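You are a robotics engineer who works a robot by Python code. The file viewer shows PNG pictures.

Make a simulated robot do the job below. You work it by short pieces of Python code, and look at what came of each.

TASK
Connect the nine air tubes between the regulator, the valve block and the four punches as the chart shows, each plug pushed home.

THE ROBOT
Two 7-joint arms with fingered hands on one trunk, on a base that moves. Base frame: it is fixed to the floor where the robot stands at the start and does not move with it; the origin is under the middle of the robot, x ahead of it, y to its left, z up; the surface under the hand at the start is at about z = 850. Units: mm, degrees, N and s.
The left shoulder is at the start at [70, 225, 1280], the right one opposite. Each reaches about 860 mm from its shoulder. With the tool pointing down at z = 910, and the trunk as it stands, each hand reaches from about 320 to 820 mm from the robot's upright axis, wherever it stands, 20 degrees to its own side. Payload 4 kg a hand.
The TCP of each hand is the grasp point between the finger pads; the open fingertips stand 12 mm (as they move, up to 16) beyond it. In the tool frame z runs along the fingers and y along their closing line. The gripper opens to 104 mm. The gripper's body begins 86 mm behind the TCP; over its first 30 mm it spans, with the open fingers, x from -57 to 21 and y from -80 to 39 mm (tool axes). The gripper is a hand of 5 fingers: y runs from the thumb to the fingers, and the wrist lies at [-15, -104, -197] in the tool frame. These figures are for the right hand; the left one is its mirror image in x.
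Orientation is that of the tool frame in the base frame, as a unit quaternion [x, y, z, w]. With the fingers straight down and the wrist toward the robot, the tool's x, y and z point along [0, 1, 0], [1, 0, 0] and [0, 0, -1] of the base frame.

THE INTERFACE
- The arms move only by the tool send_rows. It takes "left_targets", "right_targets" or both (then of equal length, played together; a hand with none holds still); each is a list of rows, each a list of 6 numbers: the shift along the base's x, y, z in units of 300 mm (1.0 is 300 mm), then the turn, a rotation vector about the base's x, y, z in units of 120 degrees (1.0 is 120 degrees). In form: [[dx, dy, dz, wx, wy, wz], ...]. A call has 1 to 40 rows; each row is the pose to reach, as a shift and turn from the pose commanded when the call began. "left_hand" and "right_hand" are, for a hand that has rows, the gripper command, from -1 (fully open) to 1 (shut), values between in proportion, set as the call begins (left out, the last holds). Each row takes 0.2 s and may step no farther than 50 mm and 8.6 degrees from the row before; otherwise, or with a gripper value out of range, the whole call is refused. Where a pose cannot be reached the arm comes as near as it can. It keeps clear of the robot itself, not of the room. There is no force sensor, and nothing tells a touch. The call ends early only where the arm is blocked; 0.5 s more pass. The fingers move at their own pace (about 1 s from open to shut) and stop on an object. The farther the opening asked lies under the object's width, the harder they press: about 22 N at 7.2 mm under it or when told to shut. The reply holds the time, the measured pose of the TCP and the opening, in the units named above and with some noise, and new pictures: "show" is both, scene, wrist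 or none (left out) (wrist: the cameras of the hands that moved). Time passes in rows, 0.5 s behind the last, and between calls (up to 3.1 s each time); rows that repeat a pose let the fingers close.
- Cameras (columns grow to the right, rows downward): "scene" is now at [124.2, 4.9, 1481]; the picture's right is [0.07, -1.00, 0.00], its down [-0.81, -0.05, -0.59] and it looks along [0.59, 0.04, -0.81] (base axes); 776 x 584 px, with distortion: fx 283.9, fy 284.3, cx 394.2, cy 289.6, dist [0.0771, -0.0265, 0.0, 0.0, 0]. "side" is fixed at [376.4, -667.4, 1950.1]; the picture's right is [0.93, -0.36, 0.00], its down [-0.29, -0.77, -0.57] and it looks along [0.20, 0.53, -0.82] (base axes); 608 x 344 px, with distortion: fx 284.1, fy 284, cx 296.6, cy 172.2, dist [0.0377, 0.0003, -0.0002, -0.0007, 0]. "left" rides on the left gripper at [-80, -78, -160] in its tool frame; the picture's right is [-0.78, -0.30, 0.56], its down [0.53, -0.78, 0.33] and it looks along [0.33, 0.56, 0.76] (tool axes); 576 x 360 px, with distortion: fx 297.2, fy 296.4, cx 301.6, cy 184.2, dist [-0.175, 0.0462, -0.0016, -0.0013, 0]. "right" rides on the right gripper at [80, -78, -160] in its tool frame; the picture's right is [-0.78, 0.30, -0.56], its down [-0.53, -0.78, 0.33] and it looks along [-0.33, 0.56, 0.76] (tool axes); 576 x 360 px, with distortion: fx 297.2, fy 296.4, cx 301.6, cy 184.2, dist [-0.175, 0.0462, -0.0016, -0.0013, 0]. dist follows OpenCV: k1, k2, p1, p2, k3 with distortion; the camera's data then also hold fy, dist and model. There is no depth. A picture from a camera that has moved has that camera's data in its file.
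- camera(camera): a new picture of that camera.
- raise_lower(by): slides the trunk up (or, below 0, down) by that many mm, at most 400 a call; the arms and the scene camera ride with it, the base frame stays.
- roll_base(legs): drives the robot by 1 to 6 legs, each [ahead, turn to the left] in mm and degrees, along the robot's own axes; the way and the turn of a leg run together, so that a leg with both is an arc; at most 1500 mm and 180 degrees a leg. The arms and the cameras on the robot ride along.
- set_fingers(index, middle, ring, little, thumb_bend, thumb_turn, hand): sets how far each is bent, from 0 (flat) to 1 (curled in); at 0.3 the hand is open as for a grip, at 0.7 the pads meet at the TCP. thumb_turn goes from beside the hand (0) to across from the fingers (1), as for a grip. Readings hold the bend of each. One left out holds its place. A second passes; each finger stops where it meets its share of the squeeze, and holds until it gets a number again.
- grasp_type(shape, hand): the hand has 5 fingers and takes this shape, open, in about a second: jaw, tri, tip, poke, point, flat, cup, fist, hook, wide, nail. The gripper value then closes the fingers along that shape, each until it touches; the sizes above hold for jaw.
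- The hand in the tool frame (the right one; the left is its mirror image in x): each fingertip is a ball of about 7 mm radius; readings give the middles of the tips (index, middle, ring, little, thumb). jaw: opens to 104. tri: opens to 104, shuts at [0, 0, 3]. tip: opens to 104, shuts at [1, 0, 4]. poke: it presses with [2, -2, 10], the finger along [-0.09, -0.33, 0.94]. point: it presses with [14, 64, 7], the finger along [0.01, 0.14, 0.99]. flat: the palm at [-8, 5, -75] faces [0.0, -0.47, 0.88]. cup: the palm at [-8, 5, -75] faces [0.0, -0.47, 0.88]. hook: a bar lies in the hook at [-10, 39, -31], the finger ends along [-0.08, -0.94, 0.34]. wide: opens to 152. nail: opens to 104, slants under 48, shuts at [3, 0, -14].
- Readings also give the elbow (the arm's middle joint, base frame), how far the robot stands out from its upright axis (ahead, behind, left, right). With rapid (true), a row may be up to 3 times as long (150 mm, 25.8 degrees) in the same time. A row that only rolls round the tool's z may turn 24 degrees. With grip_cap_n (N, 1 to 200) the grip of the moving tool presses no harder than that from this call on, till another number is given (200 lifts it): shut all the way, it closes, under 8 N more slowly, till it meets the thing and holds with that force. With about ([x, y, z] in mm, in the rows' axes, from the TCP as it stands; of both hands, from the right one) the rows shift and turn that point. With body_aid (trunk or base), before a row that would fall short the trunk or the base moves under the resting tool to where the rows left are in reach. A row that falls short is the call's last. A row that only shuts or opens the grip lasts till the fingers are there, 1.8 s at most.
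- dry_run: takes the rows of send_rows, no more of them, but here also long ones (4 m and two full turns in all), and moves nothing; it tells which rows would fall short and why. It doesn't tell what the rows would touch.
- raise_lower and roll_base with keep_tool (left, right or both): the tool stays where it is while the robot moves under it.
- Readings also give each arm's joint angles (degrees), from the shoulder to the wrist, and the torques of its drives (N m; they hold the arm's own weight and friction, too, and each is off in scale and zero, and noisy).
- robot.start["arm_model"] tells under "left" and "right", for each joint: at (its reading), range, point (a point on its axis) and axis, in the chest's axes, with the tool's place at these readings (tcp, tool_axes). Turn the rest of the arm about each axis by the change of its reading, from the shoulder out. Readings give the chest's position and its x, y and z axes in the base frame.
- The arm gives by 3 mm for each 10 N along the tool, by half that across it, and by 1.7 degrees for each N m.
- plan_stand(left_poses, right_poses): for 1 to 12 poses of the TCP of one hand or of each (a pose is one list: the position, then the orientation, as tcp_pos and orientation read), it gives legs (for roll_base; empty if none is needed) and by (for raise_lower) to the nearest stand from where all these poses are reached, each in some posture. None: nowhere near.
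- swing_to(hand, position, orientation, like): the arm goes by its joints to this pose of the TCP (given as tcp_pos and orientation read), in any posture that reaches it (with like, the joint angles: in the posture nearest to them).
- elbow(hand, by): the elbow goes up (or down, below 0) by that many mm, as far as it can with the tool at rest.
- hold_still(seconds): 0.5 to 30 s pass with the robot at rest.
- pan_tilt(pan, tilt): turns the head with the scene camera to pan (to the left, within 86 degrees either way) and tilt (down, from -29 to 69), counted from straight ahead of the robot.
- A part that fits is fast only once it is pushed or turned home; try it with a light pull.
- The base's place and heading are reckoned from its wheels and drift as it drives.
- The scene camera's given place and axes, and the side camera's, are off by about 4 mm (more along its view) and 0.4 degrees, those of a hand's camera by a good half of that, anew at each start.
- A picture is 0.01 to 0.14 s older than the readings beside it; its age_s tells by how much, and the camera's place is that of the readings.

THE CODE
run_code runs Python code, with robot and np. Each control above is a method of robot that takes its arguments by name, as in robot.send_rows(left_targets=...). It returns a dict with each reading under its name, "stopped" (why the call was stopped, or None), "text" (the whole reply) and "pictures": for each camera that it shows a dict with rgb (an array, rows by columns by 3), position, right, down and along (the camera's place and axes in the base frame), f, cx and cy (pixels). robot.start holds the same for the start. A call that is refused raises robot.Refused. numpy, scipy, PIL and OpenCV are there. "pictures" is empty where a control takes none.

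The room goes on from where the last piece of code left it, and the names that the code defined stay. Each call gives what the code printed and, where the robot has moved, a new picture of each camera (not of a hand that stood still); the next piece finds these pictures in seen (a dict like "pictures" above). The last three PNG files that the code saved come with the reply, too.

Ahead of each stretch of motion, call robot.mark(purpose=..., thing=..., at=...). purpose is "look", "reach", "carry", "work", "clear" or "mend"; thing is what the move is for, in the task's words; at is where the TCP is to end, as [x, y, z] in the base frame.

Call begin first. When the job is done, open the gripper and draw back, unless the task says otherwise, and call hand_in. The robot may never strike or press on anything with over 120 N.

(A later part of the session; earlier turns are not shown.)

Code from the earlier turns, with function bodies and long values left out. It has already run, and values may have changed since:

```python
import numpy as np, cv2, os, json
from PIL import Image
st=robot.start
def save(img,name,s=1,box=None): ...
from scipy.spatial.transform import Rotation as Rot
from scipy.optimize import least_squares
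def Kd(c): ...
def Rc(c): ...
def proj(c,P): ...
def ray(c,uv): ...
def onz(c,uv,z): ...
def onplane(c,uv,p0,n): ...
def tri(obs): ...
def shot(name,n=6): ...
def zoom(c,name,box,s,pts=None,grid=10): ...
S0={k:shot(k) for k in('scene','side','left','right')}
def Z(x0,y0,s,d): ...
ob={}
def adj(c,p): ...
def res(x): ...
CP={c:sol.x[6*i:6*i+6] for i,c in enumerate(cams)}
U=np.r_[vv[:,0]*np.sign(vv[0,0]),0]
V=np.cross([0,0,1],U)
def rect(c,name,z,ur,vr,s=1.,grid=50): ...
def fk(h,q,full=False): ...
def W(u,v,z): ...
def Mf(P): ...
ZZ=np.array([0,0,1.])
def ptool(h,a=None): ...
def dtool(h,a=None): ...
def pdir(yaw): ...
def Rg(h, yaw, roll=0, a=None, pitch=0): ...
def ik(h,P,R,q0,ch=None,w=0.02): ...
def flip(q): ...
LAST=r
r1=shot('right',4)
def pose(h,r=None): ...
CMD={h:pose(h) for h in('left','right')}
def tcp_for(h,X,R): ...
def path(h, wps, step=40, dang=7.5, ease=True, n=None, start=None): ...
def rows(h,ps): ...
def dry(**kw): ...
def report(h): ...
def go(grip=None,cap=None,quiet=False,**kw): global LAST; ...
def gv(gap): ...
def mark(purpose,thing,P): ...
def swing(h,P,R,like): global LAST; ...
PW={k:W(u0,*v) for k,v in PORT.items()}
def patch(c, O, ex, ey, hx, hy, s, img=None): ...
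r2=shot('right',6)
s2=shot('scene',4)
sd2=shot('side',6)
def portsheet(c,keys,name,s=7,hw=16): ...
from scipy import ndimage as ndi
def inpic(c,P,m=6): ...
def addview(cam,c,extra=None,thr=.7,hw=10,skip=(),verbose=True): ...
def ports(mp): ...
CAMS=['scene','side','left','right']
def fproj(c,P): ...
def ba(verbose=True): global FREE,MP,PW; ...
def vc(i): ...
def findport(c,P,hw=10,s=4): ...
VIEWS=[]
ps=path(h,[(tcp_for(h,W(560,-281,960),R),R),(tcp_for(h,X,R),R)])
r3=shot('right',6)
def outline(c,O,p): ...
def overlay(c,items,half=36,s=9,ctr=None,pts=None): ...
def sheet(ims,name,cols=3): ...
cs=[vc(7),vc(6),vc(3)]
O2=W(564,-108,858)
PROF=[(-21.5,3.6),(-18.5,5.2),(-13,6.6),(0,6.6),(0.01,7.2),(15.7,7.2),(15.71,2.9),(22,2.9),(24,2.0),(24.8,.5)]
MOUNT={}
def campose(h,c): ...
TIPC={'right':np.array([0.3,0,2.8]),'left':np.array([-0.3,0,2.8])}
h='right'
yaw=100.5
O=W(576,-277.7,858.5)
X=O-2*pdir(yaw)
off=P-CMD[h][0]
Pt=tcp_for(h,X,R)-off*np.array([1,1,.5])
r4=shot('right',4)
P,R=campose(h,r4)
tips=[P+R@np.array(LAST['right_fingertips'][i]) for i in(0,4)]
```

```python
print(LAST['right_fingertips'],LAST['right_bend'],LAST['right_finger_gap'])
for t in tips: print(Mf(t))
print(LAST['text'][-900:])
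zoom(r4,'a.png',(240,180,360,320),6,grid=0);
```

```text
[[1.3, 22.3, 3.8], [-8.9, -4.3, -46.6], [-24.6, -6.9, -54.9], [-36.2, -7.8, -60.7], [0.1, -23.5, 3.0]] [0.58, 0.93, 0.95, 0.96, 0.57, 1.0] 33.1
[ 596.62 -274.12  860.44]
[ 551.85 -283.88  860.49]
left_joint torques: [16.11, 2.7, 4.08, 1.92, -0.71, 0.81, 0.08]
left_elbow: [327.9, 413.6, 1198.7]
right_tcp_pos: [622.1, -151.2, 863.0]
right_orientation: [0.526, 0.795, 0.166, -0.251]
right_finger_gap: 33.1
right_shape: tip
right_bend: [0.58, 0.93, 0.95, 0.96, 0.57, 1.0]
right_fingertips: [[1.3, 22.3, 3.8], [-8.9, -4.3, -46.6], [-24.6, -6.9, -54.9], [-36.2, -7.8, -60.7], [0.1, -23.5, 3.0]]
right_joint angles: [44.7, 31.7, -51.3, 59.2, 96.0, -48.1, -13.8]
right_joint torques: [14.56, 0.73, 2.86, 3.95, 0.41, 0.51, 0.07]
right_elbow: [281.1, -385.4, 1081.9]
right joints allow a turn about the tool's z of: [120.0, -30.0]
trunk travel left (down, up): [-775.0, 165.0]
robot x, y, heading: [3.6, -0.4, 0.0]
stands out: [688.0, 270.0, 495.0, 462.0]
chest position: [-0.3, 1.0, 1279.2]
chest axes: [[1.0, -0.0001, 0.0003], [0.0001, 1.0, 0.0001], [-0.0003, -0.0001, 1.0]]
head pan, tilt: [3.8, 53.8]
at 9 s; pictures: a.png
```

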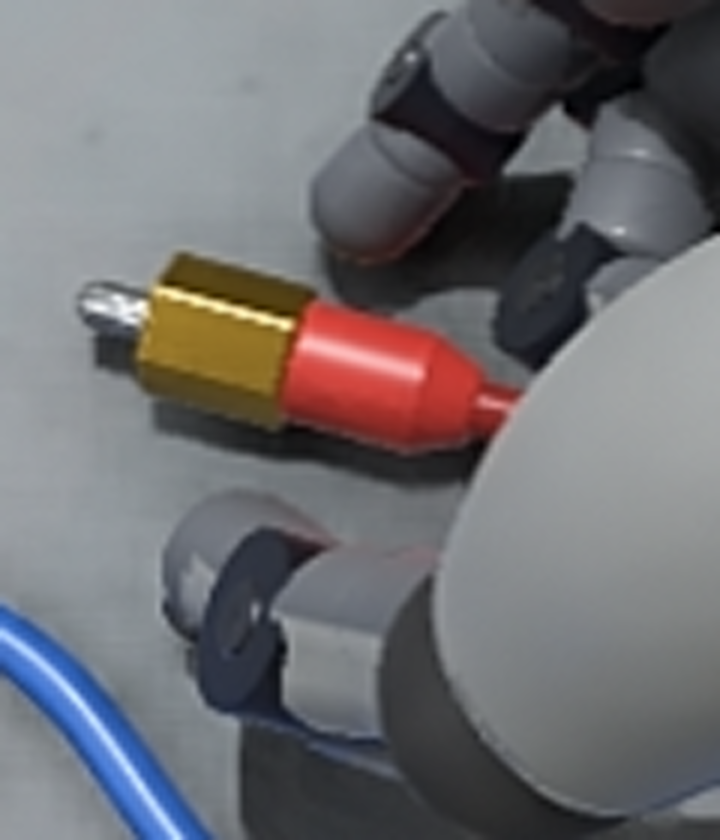

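```python
TIPC={'right':np.array([0.6,0,3.6]),'left':np.array([-0.6,0,3.6])}
h='right'; Pc,R=CMD[h]; Pt=Pc+1.3*U-1.0*ZZ
go(right=[(Pt,R)]*3,grip=1)
print(LAST['right_fingertips'],LAST['right_bend'],LAST['right_joint torques'],LAST['clock'])
r5=shot('right',4); P,R=campose(h,r5); tips=[P+R@np.array(LAST['right_fingertips'][i]) for i in(0,4)]
for t in tips: print(Mf(t))
Image.fromarray(overlay(adj(r5,CP[h]),[(W(576,-277.7,857.5),pdir(yaw))],50,7,pts=tips)).save('a.png')
```

```text
right: uvz [ 576.37 -282.25  862.3 ] err [ 0.76 -0.63  2.19] rot [ 0.04 -0.14 -0.03] gap 10.1 q [45, 31, -51, 58, 96, -48, -14] chest z 1280.0
[[0.6, 11.8, 5.2], [-8.9, -4.3, -46.6], [-24.6, -6.9, -54.9], [-36.2, -7.8, -60.7], [2.2, -16.9, 3.5]] [0.65, 0.93, 0.95, 0.96, 0.64, 1.0] [13.57, 0.52, 2.33, 3.39, 0.09, 0.6, 0.01] 10.0
[ 588.91 -276.15  858.81]
[ 560.63 -281.03  861.11]
at 10 s; pictures: scene, right, side, a.png
```

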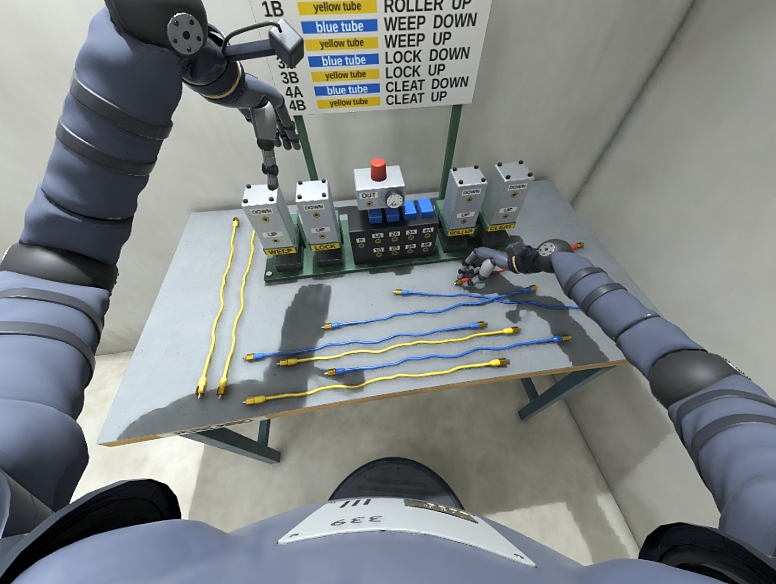

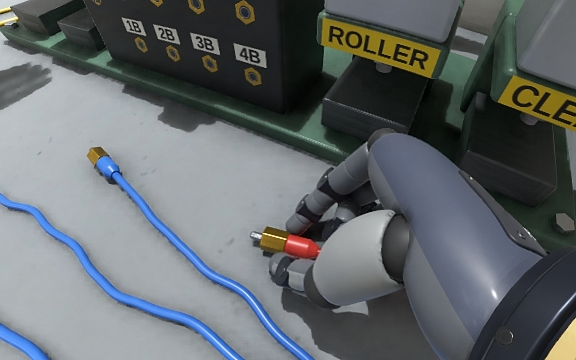

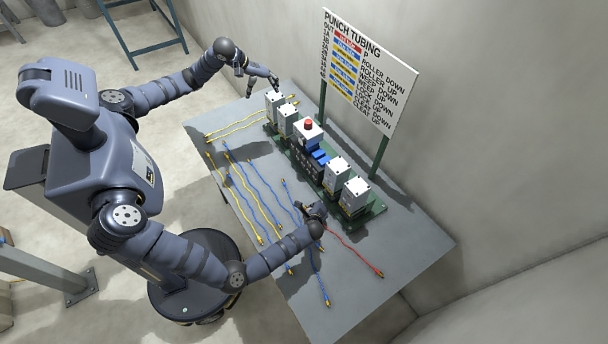

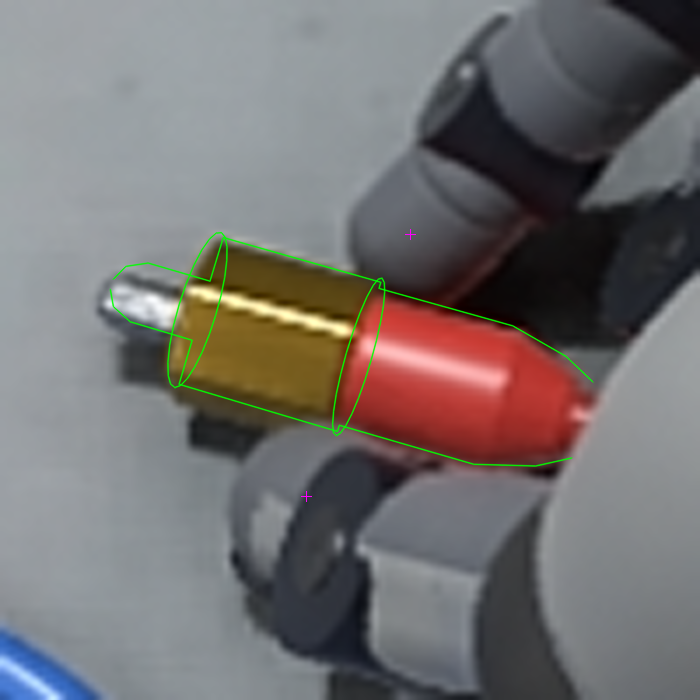

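```python
h='right'; Pc,R=CMD[h]; Rin=Rg(h,0,25)
Xpre=PW['P']-U*(27+35)
mark('carry','red tube plug to port P',PW['P']-U*18)
ps=[(Pc+ZZ*6,R),(Pc+ZZ*18,R)]
ps+=path(h,[(W(565,-230,950),Rg(h,85,3)),(W(555,-90,995),Rg(h,40,15)),(W(570,-15,975),Rg(h,5,24)),(tcp_for(h,Xpre,Rin),Rin)],start=ps[-1],step=30,dang=7)
print(len(ps),dry(right=ps))
go(right=ps)
print(LAST['right_fingertips'],LAST['right_bend'],LAST['right_joint torques'],LAST['clock'])
r6=shot('right',6); l6=shot('left',6); s6=shot('scene',4)
P,R=campose(h,r6); print(Mf(P-CMD[h][0])); tips=[P+R@np.array(LAST['right_fingertips'][i]) for i in(0,4)]
P5,R5=campose(h,r5); Ot=R5.T@(W(575.3,-277.4,857.5)-P5); pt=R5.T@pdir(100.5); print(Ot,pt)
sheet([overlay(adj(r6,CP[h]),[(P+R@Ot,R@pt)],50,6,pts=tips+[PW['P']]),overlay(adj(l6,CP['left']),[(P+R@Ot,R@pt)],30,10,pts=[PW['P']])],'a.png')
```

```text
20 every row is in reach
right fingertips at the last pose, as now bent (base frame): [[602.0, 104.0, 935.0], [565.0, 95.0, 975.0], [547.0, 95.0, 974.0], [535.0, 93.0, 973.0], [597.0, 129.0, 948.0]]
right: uvz [605.84 -18.58 942.3 ] err [-0.74  0.85 -0.51] rot [0.01 0.26 0.09] gap 7.4 q [56, -6, -71, 71, 18, -94, 162] chest z 1279.5
[[2.6, 3.8, 2.5], [-9.6, -2.4, -59.4], [-25.4, -4.3, -66.1], [-37.1, -5.0, -70.9], [0.9, -7.6, 1.2]] [0.72, 1.0, 1.0, 1.0, 0.67, 1.0] [15.38, -6.92, 3.13, 3.52, -0.44, 0.29, 0.07] 14.5
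[-0.66 -1.01 -1.03]
[ 0.87 -1.82  6.98] [ 0.82 -0.    0.57]
at 16 s; pictures: scene, right, side, a.png
```

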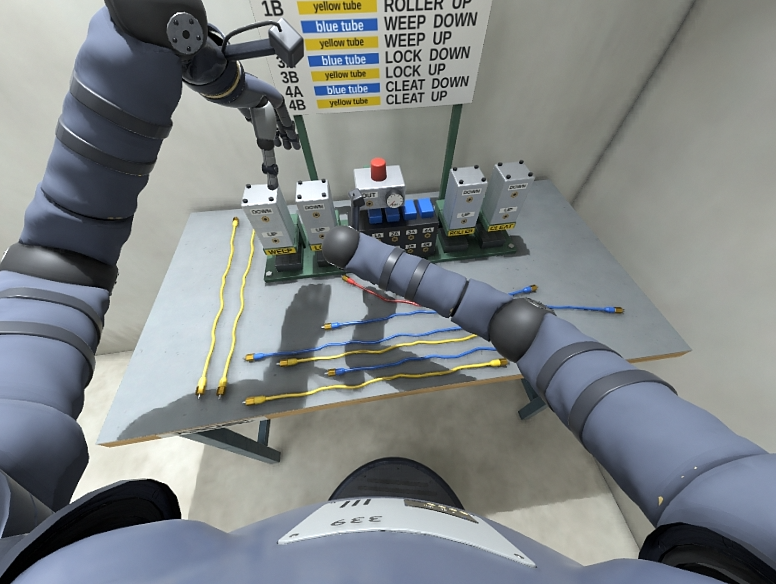

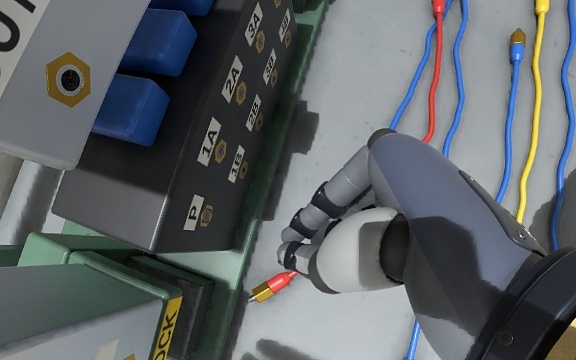

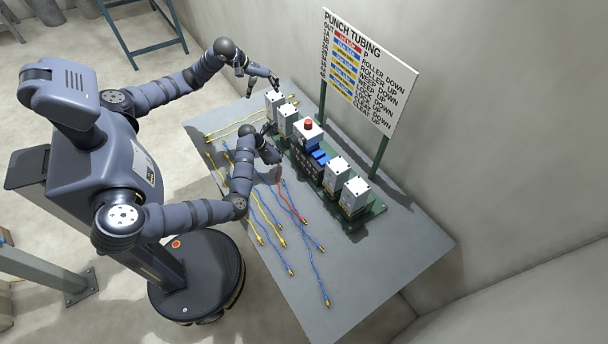

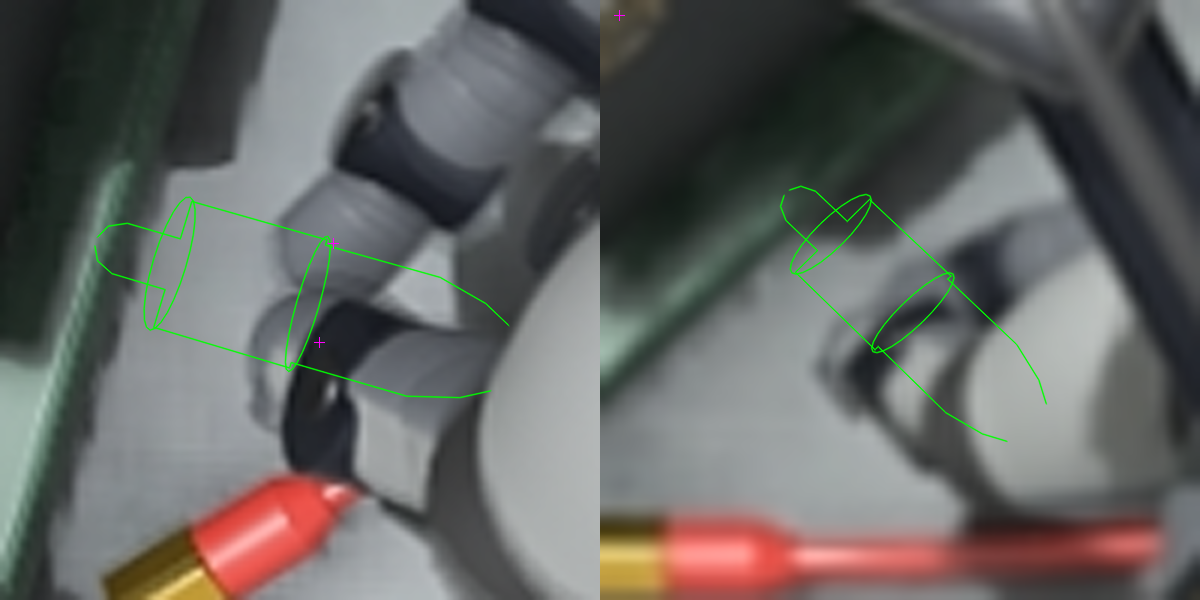

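```python
i=addview('right',r6,hw=4); ba()
c=vc(i)
a=rect(c,None,857.5,(560,660),(-40,60),6,20); b=rect(adj(l6,CP['left']),None,857.5,(560,660),(-40,60),6,20)
sheet([a,b],'a.png')
rect(adj(sd2,CP['side']),None,857.5,(300,700),(-700,300),1,50)
a=rect(adj(shot('side',4),CP['side']),None,857.5,(300,700),(-700,300),1.3,50); b=rect(adj(s6,CP['scene']),None,857.5,(300,700),(-700,300),1.3,50)
sheet([a,b],'b.png',1)
zoom(r1,'c.png',(235,295,305,360),10,grid=0);
```

```text
right 1 {'OUT': [-7.4, 0.3]}
rms 0.38 MP [ 669.82   12.55  -62.46   44.06  949.79  897.73  -18.62  940.09  -48.49 1066.58  183.9    73.71 -286.96 -397.09 1049.69  984.76   -0.06   -0.2 ] 
 sd [0.72 0.11 1.35 0.13 1.16 1.26 1.39 1.2  1.28 1.05 1.71 1.47 1.35 1.53 1.02 1.1  0.31 0.23]
scene [-0.34 -0.48  6.1  -0.06  0.01  0.01] [1.76 1.73 1.64 0.13 0.14 0.1 ]
side [ 0.2  -0.69  1.17  0.1   0.05 -0.21] [2.66 2.57 3.94 0.13 0.14 0.17]
left [ 0.5   4.48 -2.07 -0.21  0.09  0.1 ] [0.95 0.99 1.23 0.13 0.12 0.11]
right [ 1.17 -0.1   4.91  0.05  0.14  0.18] [0.72 0.67 0.95 0.08 0.08 0.09]
last view [-0.11 -0.05 -0.12  0.   -0.01  0.  ]
at 17 s; pictures: a.png, b.png, c.png
```

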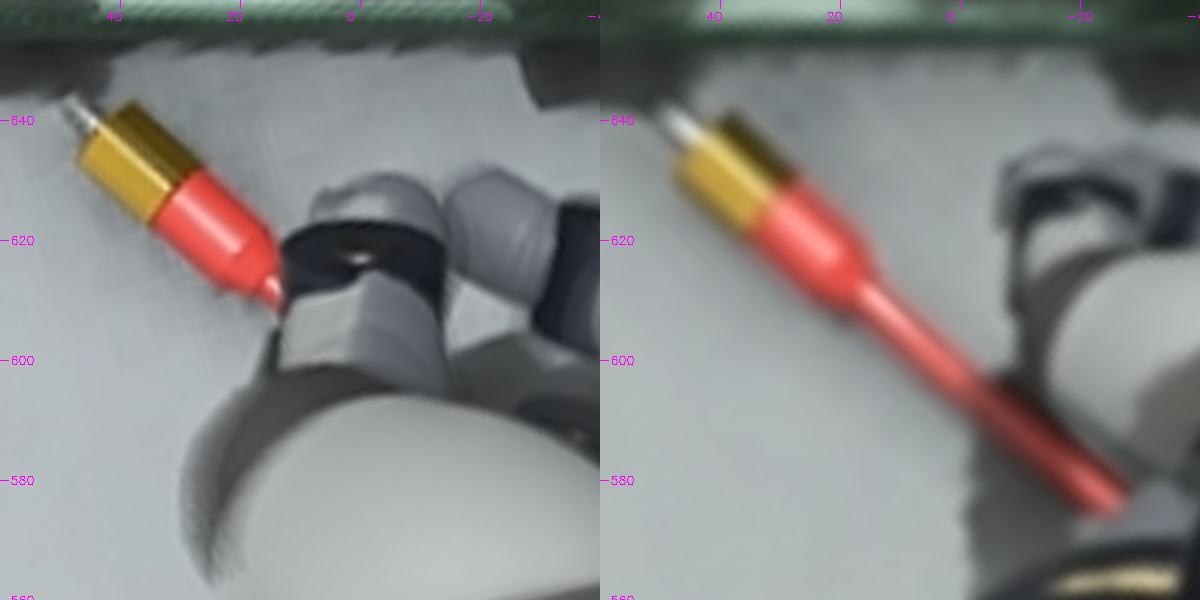

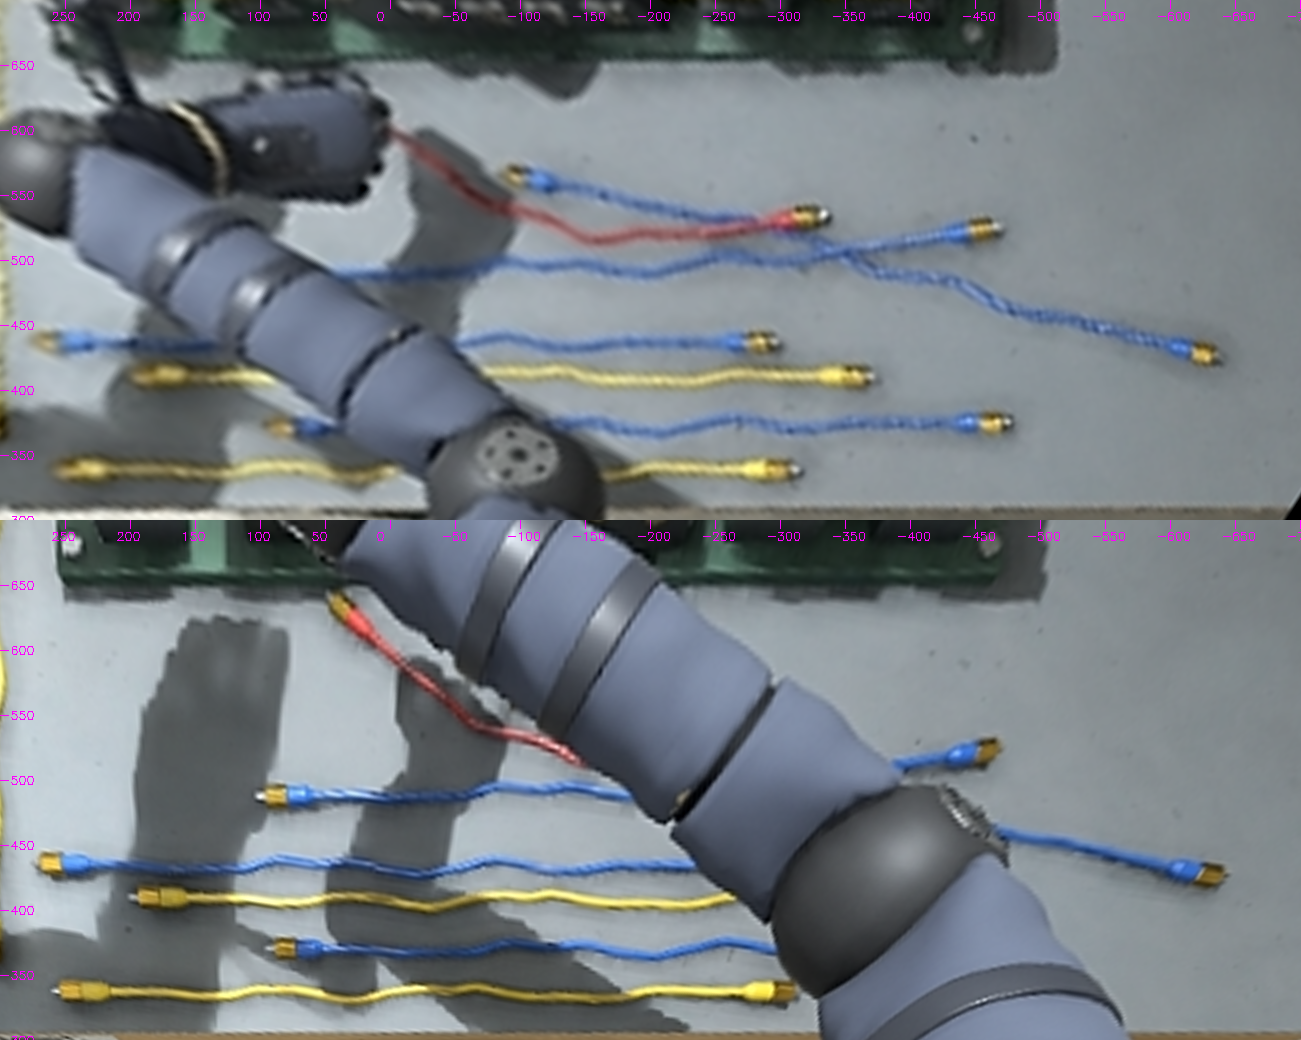

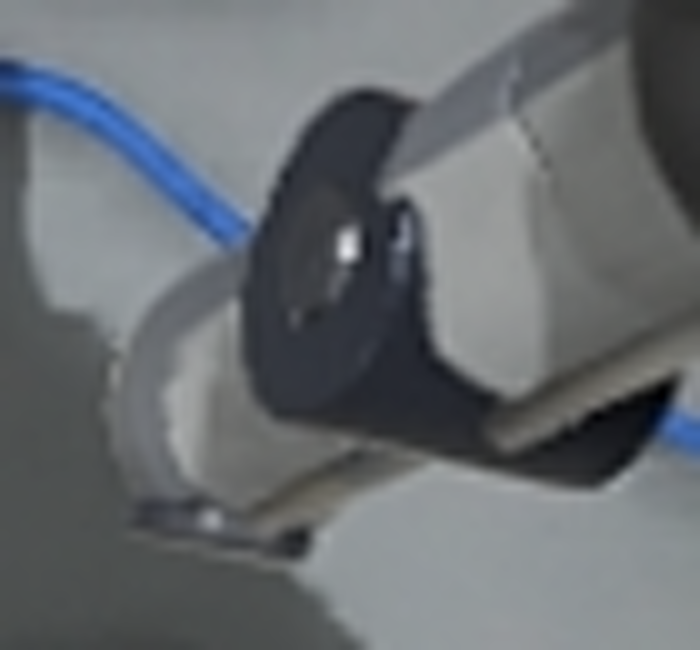

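```python
h='right'; O=W(627,30.5,857.5); yaw=45
mark('mend','red tube, dropped plug',O)
LAST=robot.grasp_type(shape='nail',hand=h); print(LAST['right_fingertips'],LAST['right_bend'])
R=Rg(h,yaw,0,25); X=O-8*U+ZZ*45
Pt=X-R@np.array([3,0,-14])
ps=path(h,[(Pt,R)],step=25,dang=7); print(dry(right=ps))
go(right=ps,grip=gv(25)); print(LAST['right_fingertips'],LAST['right_bend'])
r7=shot('right',6); l7=shot('left',6)
P,R=campose(h,r7); tips=[P+R@np.array(LAST['right_fingertips'][i]) for i in(0,4)]
sheet([overlay(adj(r7,CP[h]),[(O,pdir(yaw))],60,6,ctr=np.mean(tips,0),pts=tips),overlay(adj(l7,CP['left']),[(O,pdir(yaw))],40,9,ctr=np.mean(tips,0),pts=tips)],'a.png')
```

```text
[[0.2, 54.7, 4.2], [-9.3, -4.6, -48.4], [-25.4, -5.8, -58.4], [-36.0, -7.3, -63.3], [-0.6, -56.2, 2.8]] [0.34, 0.93, 0.97, 0.98, 0.32, 0.98]
every row is in reach
right fingertips at the last pose, as now bent (base frame): [[647.0, 137.0, 886.0], [581.0, 145.0, 927.0], [569.0, 130.0, 931.0], [561.0, 120.0, 931.0], [551.0, 198.0, 887.0]]
right: uvz [620.58  32.64 888.5 ] err [-0.68 -0.12 -0.04] rot [-0.13  0.28  0.17] gap 25.0 q [61, -11, -91, 59, 19, -73, 124] chest z 1280.0
[[1.7, 19.6, -13.9], [-8.2, -4.0, -47.4], [-25.0, -7.1, -54.1], [-35.7, -8.0, -60.5], [2.4, -20.0, -15.1]] [0.71, 0.93, 0.95, 0.96, 0.5, 1.0]
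at 20 s; pictures: scene, right, side, a.png
```

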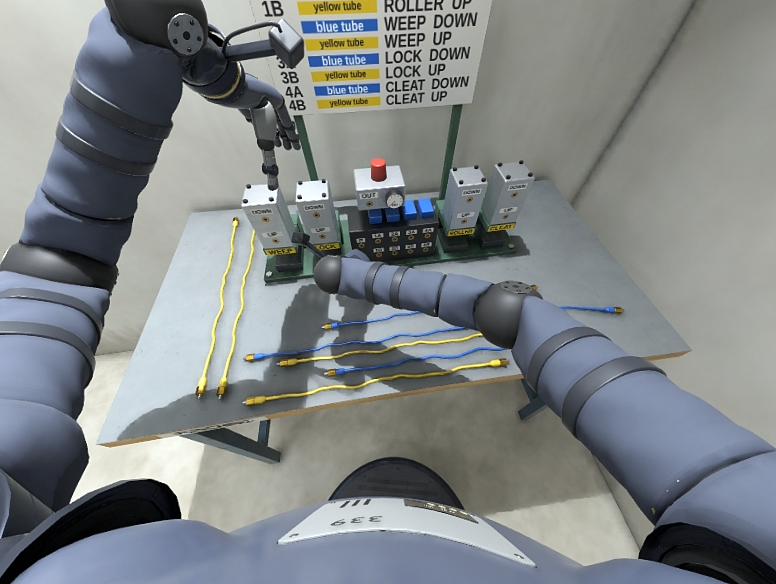

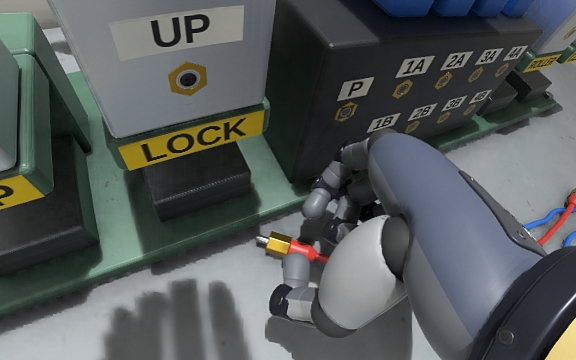

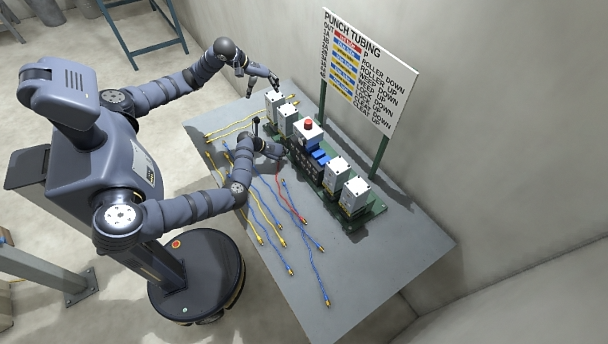

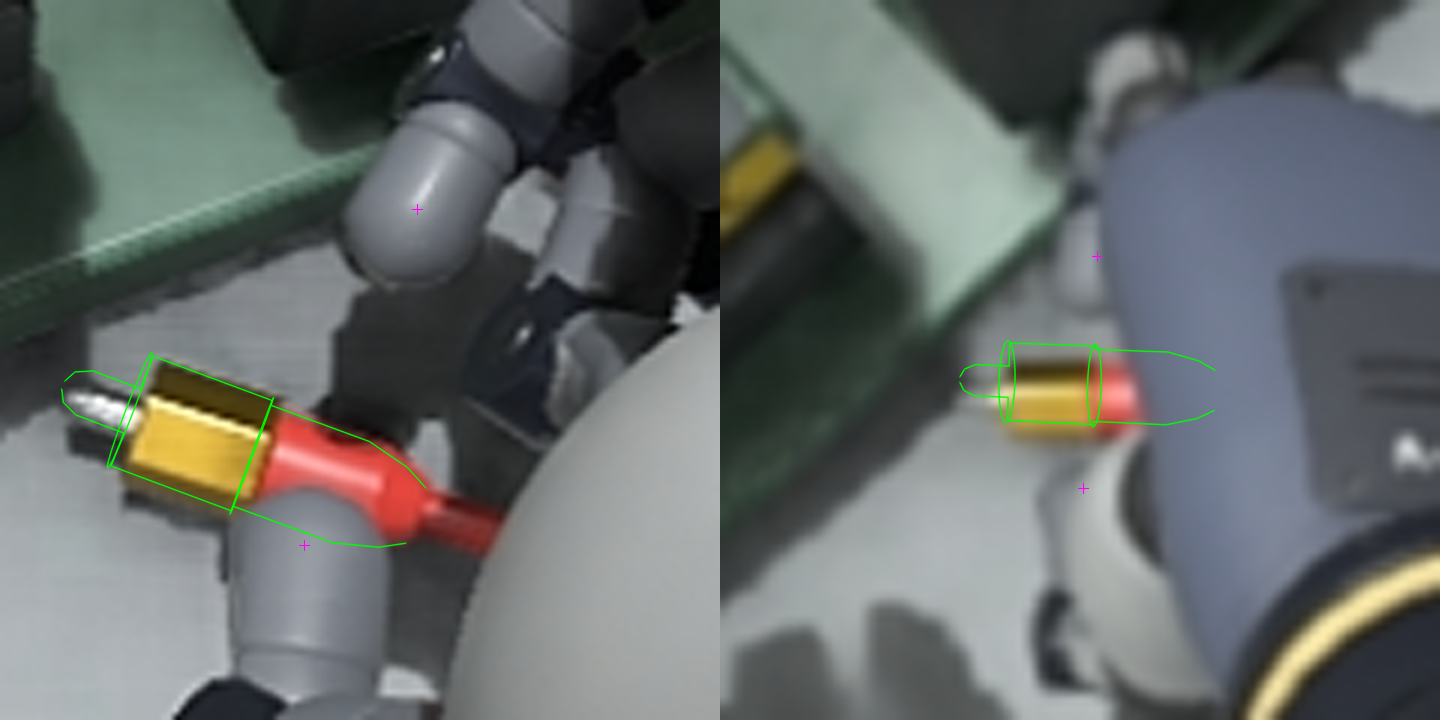

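```python
i=addview('right',r7,hw=6); ba()
h='right'; O=W(625.8,31,857.5); yaw=45
R=Rg(h,yaw,3,35)
go(right=path(h,[(tcp_for(h,O-35*U+ZZ*45,R),R)],step=25))
LAST=robot.grasp_type(shape='tip',hand=h)
X=O-1*pdir(yaw)
go(right=path(h,[(tcp_for(h,O-28*U+ZZ*40,R),R),(tcp_for(h,X-6*U+ZZ*28,R),R),(tcp_for(h,X+ZZ*16,R),R)],n=6),grip=gv(23))
print(LAST['right_fingertips'],LAST['right_bend'],LAST['right_joint torques'])
r8=shot('right',4); i=addview('right',r8,hw=6); ba(False)
P,R=campose(h,r8); tips=[P+R@np.array(LAST['right_fingertips'][i]) for i in(0,4)]; print([Mf(t) for t in tips],Mf(P-CMD[h][0]))
sheet([overlay(vc(i),[(O,pdir(yaw))],50,6,pts=tips),overlay(vc(i-1),[(O,pdir(yaw))],30,10)],'a.png')
```

```text
right 10 {'A1': [-1.4, 0.0], 'A2': [-1.4, 0.3], 'B2': [-1.2, 0.2], 'A3': [-1.2, 0.3], 'B3': [-1.0, 0.2], 'A4': [-1.1, 0.6], 'B4': [-0.8, 0.3], 'P': [-1.0, -0.5], 'LU': [-1.4, -0.0], 'RU': [-0.0, 0.1]}
rms 0.41 MP [ 669.4    12.59  -63.08   43.98  950.53  898.57  -19.12  940.52  -49.01 1066.98  183.03   73.01 -287.06 -397.18 1049.94  985.06    0.      0.09] 
 sd [0.56 0.09 1.2  0.08 0.87 0.91 1.21 0.89 1.14 0.9  1.4  1.25 1.24 1.34 0.86 0.87 0.3  0.17]
scene [-0.21 -0.77  6.84 -0.05  0.01 -0.02] [1.73 1.65 1.39 0.13 0.13 0.09]
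side [ 0.16 -0.93  2.    0.1   0.05 -0.25] [2.66 2.55 3.81 0.13 0.14 0.17]
left [ 0.56  4.49 -2.09 -0.21  0.11  0.08] [0.91 0.95 1.21 0.12 0.12 0.11]
right [ 0.87 -0.36  4.94  0.06  0.16  0.16] [0.61 0.56 0.85 0.07 0.06 0.08]
last view [-0.13  0.02  0.04 -0.01  0.01  0.05]
right: uvz [588.89  28.3  905.  ] err [-0.2  -0.79 -0.1 ] rot [-0.19  0.02 -0.02] gap 24.8 q [58, -1, -90, 77, 12, -74, 135] chest z 1280.0
right: uvz [624.06  27.57 875.6 ] err [ 0.68 -0.82 -0.5 ] rot [-0.22  0.13 -0.  ] gap 23.0 q [58, -6, -91, 64, 13, -65, 134] chest z 1279.2
[[1.5, 14.3, 2.8], [-8.7, -4.2, -48.1], [-24.6, -7.6, -55.9], [-36.0, -7.9, -62.2], [0.8, -14.6, 2.3]] [0.66, 0.93, 0.95, 0.97, 0.61, 1.0] [15.28, -7.16, 4.11, 2.49, -0.71, 0.28, 0.05]
right 10 {'A1': [-0.8, 0.8], 'B1': [-0.7, 0.6], 'A2': [-0.7, 0.9], 'B2': [-0.5, 0.6], 'A3': [-0.5, 0.8], 'B3': [-0.5, 0.7], 'A4': [-0.4, 0.8], 'B4': [-0.3, 0.6], 'P': [-1.0, 0.9], 'LU': [-0.8, 2.1]}
[array([635.65,  19.14, 874.27]), array([614.61,  38.91, 875.87])] [ 0.22 -1.22  0.41]
at 24 s; pictures: scene, right, side, a.png
```

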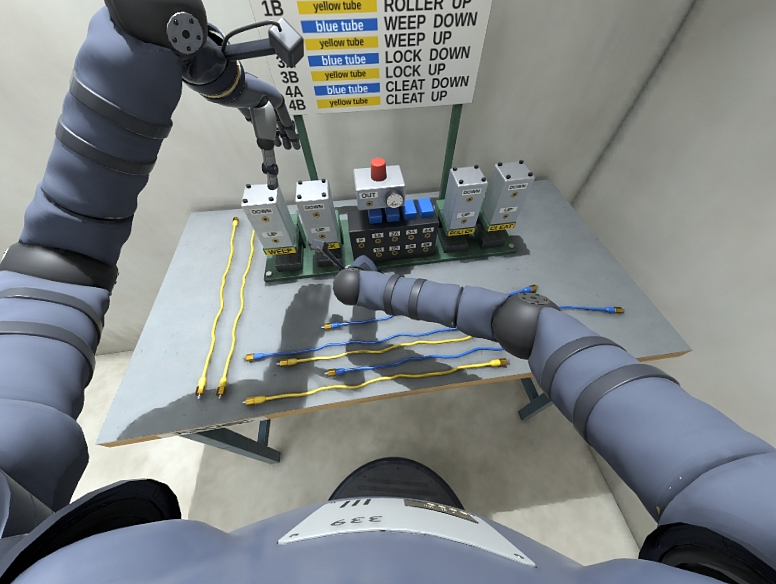

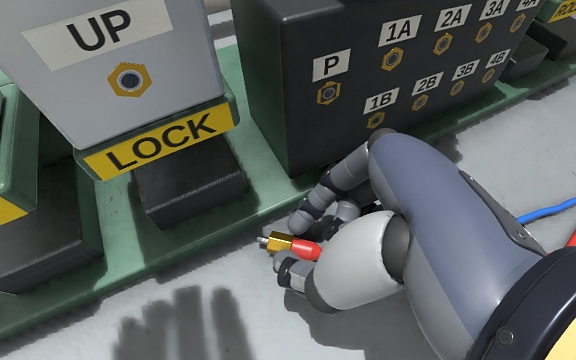

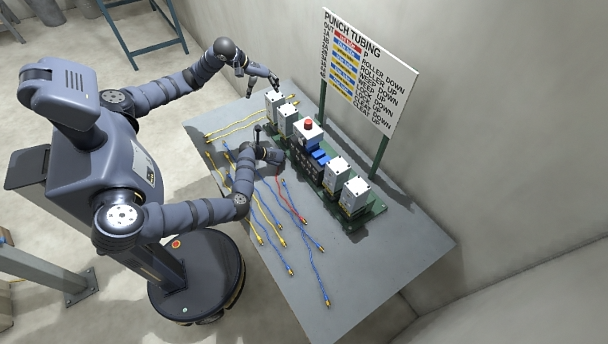

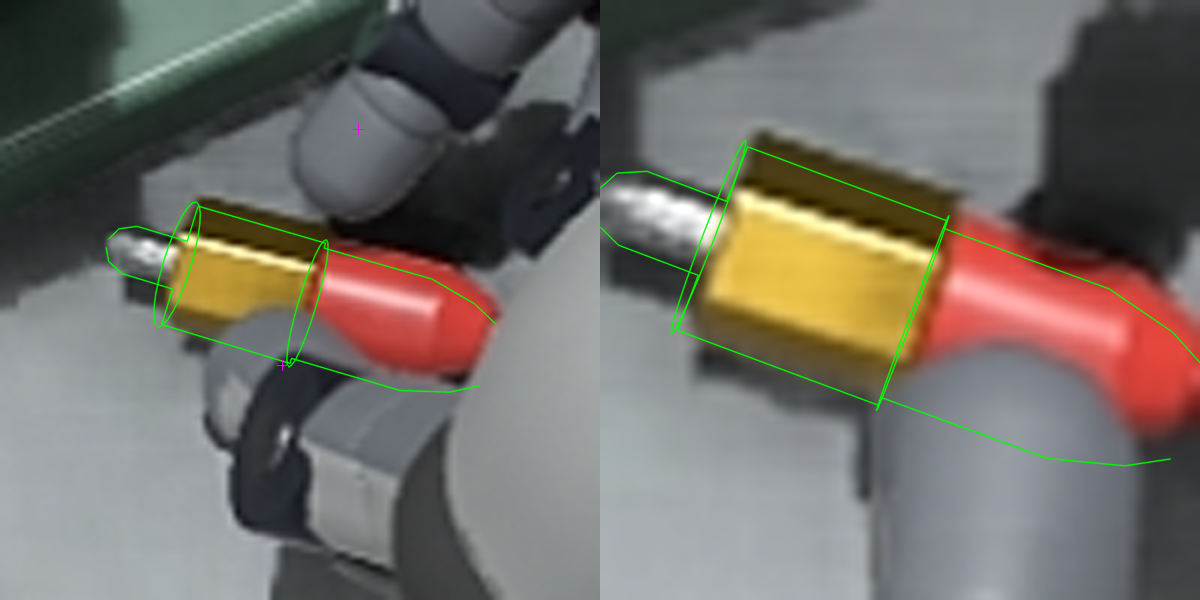

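```python
def feat(c,kind):
    key='f_'+kind
    if key not in c:
        im=c['rgb'].astype(np.float32); Rr,G,B=im[...,0],im[...,1],im[...,2]; S=Rr+G+B+45
        c[key]={'brass':(Rr*.7+G*.3-B)/S,'yellow':((Rr+G)/2-B)/S,'red':(Rr-(G+B)/2)/S,'blue':(B-Rr)/S,'j_red':(G-B)/S,'j_blue':(Rr-B)/S,'j_yellow':(Rr-G)/S*2-S/900}[kind]
    return c[key]
def contour(c,O,p,col,dr=0):
    vd=O-c['position']; vd/=np.linalg.norm(vd); n=np.cross(p,vd); n/=np.linalg.norm(n); m=np.cross(n,p); m=m*np.sign(-m@vd)
    pts=[];nr=[];kd=[]
    for sg in(1,-1):
        for s in(2,4,6,8,10,12,14): pts.append(O+p*s+sg*n*(7.1+dr)); nr.append(sg*n); kd.append('brass')
        for s in(-2,-4,-6,-8,-10,-12): pts.append(O+p*s+sg*n*(6.7+dr)); nr.append(sg*n); kd.append(col)
    front=1 if p@vd>0 else -1
    for t in(-55,-42,42,55) if front<0 or abs(p@vd)<.5 else (-50,-30,30,50):
        t=np.radians(t); pts.append(O+p*15.7+6.9*(n*np.sin(t)+front*m*np.cos(t))); nr.append(p); kd.append('brass')
    for t in(-40,-20,0,20,40):
        t=np.radians(t); pts.append(O+6.8*(n*np.sin(t)+m*np.cos(t))); nr.append(-p); kd.append('j_'+col)
    return np.array(pts),np.array(nr),kd
def fitplug(cs,O0,p0,col,sO=(3,3,.3),sa=(5,1),axes=None,rng=(4,2.5,1.5,1.2),verbose=True):
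    # axes rows: along, across, third; sO prior sigmas (mm) along them; sa: sigmas (deg) of turning towards across / third
    if axes is None: e2=np.cross(ZZ,p0); e2/=np.linalg.norm(e2); axes=np.array([p0,e2,np.cross(p0,e2)])
    def unpack(x):
        p=p0+np.radians(x[3])*axes[1]+np.radians(x[4])*axes[2]; return O0+x[:3]@axes,p/np.linalg.norm(p)
    x=np.zeros(5+len(cs))
    for rg in rng:
        O,p=unpack(x); meas=[]
        for j,c in enumerate(cs):
            pts,nr,kd=contour(c,O,p,col,x[5+j]); a=fproj(c,pts); N=fproj(c,pts+nr)-a; sc=np.linalg.norm(N,axis=1); 
            T=fproj(c,pts+p)-a; T/=np.linalg.norm(T,axis=1)[:,None]; N/=sc[:,None]
            side=np.abs(nr@p)<.5; Np=np.c_[-T[:,1],T[:,0]]; Np*=np.sign((Np*N).sum(1))[:,None]; N[side]=Np[side]
            pxmm=sc[side].mean(); half=max(rg*pxmm,1.2); ts=np.arange(-half-1,half+1.01,.125); ok=[];tg=[]
            for i in range(len(pts)):
                q=a[i]+ts[:,None]*N[i]; f=ndi.map_coordinates(feat(c,kd[i]),[q[:,1],q[:,0]],order=1,mode='nearest')
                g=-ndi.gaussian_filter1d(f,5,order=1,mode='nearest')*8; k=8+np.argmax(g[8:-8])
                if g[k]>.025 and 8<k<len(ts)-9: ok.append(i); tg.append(a[i]+ts[k]*N[i])
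            meas.append((ok,np.array(tg).reshape(-1,2),N[ok]))
        def f(x):
            O,p=unpack(x); r=[x[:3]/sO,x[3:5]/sa,x[5:]/.3]
            for j,(c,(ok,tg,N)) in enumerate(zip(cs,meas)):
                if not ok: continue
                e=((fproj(c,contour(c,O,p,col,x[5+j])[0][ok])-tg)*N).sum(1)/.4
                r.append(np.sign(e)*np.sqrt(np.log1p(e*e/1.5)*1.5))
            return np.concatenate(r)
        s=least_squares(f,x,method='lm'); x=s.x
    O,p=unpack(x); sd=np.sqrt(np.diag(np.linalg.inv(s.jac.T@s.jac)))
    if verbose: print('plug',Mf(O),'yaw %.1f pitch %.1f'%(np.degrees(np.arctan2(p@V,p@U)),np.degrees(np.arcsin(p[2]))),'x',x,'sd',sd[:5],'n',[len(m[0]) for m in meas],'cost %.1f'%(2*s.cost))
    return O,p
def yawof(p): return np.degrees(np.arctan2(p@V,p@U))
n=len(VIEWS)
for cs in([vc(n-1)],[vc(n-2)],[vc(n-3)],[vc(n-1),vc(n-2),vc(n-3)]): O,p=fitplug(cs,W(626.5,30.5,857.5),pdir(45),'red')
O,p=fitplug([vc(n-1),vc(n-2),vc(n-3)],W(626.5,30.5,857.5),pdir(45),'red',sO=(3,3,3))
O2,p2=fitplug([vc(7),vc(6),vc(3),vc(2)],W(564,-108,857.5),pdir(78),'blue',sO=(3,3,3))
sheet([overlay(vc(n-1),[(O,p)],36,6),overlay(vc(n-2),[(O,p)],36,6),overlay(vc(n-3),[(O,p)],24,9)],'a.png')
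```

```text
plug [626.71  28.73 857.51] yaw 49.1 pitch -0.0 x [-1.11 -1.4   0.01  4.11 -0.01 -0.01] sd [0.16 0.15 0.3  0.6  0.94] n [25] cost 14.2
plug [626.7   28.79 857.53] yaw 48.4 pitch 0.8 x [-1.07 -1.35  0.03  3.43  0.81 -0.12] sd [0.15 0.17 0.3  0.77 0.86] n [26] cost 16.0
plug [627.01  29.55 857.5 ] yaw 48.2 pitch 0.3 x [-0.31 -1.03  0.    3.19  0.32 -0.3 ] sd [0.2  0.07 0.3  0.49 0.95] n [35] cost 10.3
plug [626.65  29.07 857.97] yaw 48.4 pitch 1.0 x [-0.91 -1.11  0.47  3.43  1.02 -0.06 -0.14 -0.32] sd [0.1  0.06 0.19 0.34 0.72] n [28, 27, 35] cost 65.1
plug [626.54  29.06 858.36] yaw 48.5 pitch 0.7 x [-0.99 -1.05  0.86  3.54  0.67 -0.06 -0.14 -0.32] sd [0.11 0.07 0.24 0.34 0.72] n [27, 26, 35] cost 51.8
plug [ 561.89 -108.37  858.33] yaw 79.4 pitch -0.5 x [-0.8   1.98  0.83  1.44 -0.46  0.   -0.03  0.04 -0.3 ] sd [0.18 0.07 0.25 0.41 0.76] n [31, 33, 34, 34] cost 64.6
at 24 s; pictures: a.png
```

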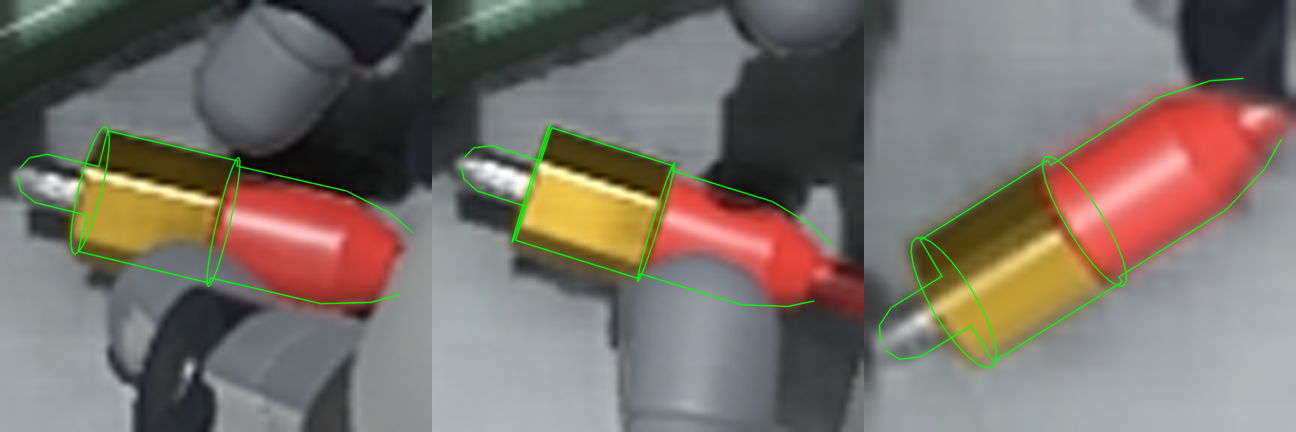

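```python
RB,RT=7.0,6.35
def contour(c,O,p,col,dr=0):
    vd=O-c['position']; vd/=np.linalg.norm(vd); n=np.cross(p,vd); n/=np.linalg.norm(n); m=np.cross(n,p); m=m*np.sign(-m@vd)
    pts=[];nr=[];kd=[]
    for sg in(1,-1):
        for s in(2,4,6,8,10,12,14): pts.append(O+p*s+sg*n*(RB+dr)); nr.append(sg*n); kd.append('brass')
        for s in(-2,-4,-6,-8,-10,-12): pts.append(O+p*s+sg*n*(RT+dr)); nr.append(sg*n); kd.append(col)
    front=1 if p@vd>0 else -1
    for t in(-55,-42,42,55) if front<0 or abs(p@vd)<.5 else (-50,-30,30,50):
        t=np.radians(t); pts.append(O+p*15.7+6.8*(n*np.sin(t)+front*m*np.cos(t))); nr.append(p); kd.append('brass')
    for t in(-40,-20,0,20,40):
        t=np.radians(t); pts.append(O+6.5*(n*np.sin(t)+m*np.cos(t))); nr.append(-p); kd.append('j_'+col)
    return np.array(pts),np.array(nr),kd
PROF=[(-20.5,3.8),(-13,6.35),(0,6.35),(0.01,7.0),(15.7,7.0),(15.71,2.8),(22,2.8),(24,2.0),(24.8,.5)]
ZP=858.3
for cs in([vc(n-1)],[vc(n-2)],[vc(n-3)],[vc(n-1),vc(n-2),vc(n-3)]): O,p=fitplug(cs,W(626.5,29,ZP),pdir(48),'red')
h='right'; yaw=yawof(p); R=Rg(h,yaw,3); X=O-1*p; X[2]=ZP
Pt=tcp_for(h,X,R)+.8*V
go(right=[(Pt+ZZ*15,R),(Pt+ZZ*13,R),(Pt+ZZ*7,R),(Pt+ZZ*2,R),(Pt-ZZ*1,R)],grip=gv(30))
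def tipsw(h,c=None):
    P,R=pose(h) if c is None else campose(h,c); return [P+R@np.array(LAST[h+'_fingertips'][i]) for i in(0,4)]
print(LAST['right_fingertips'],LAST['right_joint torques'],[Mf(t) for t in tipsw(h)])
r9=shot('right',3); O9,p9=fitplug([adj(r9,CP[h])],O,p,'red')
sheet([overlay(adj(r9,CP[h]),[(O9,p9)],50,6,pts=tipsw(h,r9))],'a.png')
```

```text
plug [626.67  28.71 858.28] yaw 50.1 pitch -0.3 x [-0.1  -0.33 -0.02  2.11 -0.26 -0.05] sd [0.16 0.15 0.3  0.61 0.95] n [24] cost 12.8
plug [626.27  29.1  858.33] yaw 47.2 pitch 0.9 x [-0.07  0.24  0.03 -0.84  0.89 -0.09] sd [0.16 0.17 0.3  0.79 0.9 ] n [27] cost 18.3
plug [626.85  29.37 858.31] yaw 48.2 pitch 0.2 x [ 0.51 -0.02  0.01  0.19  0.19 -0.11] sd [0.19 0.08 0.3  0.5  0.95] n [35] cost 10.9
plug [626.56  29.06 858.41] yaw 48.6 pitch 0.4 x [ 0.09 -0.    0.11  0.64  0.45  0.04 -0.05 -0.12] sd [0.1  0.07 0.19 0.36 0.73] n [28, 26, 35] cost 60.9
right: uvz [624.56  26.13 862.3 ] err [ 0.25 -0.98  2.4 ] rot [-0.2  -0.12 -0.26] gap 30.6 q [57, -4, -91, 62, 12, -60, 131] chest z 1279.1
[[1.0, 21.9, 4.4], [-8.6, -4.1, -46.8], [-24.6, -7.6, -55.9], [-36.0, -7.9, -62.2], [0.6, -22.7, 3.0]] [12.97, -7.46, 2.59, 1.9, -0.14, 0.31, 0.03] [array([643.02,  14.19, 858.21]), array([609.  ,  42.91, 861.29])]
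plug [626.13  28.46 858.43] yaw 46.8 pitch 0.8 x [-0.74 -0.08  0.02 -1.81  0.38 -0.03] sd [0.15 0.12 0.3  0.48 0.93] n [33] cost 8.9
at 25 s; pictures: scene, right, side, a.png
```

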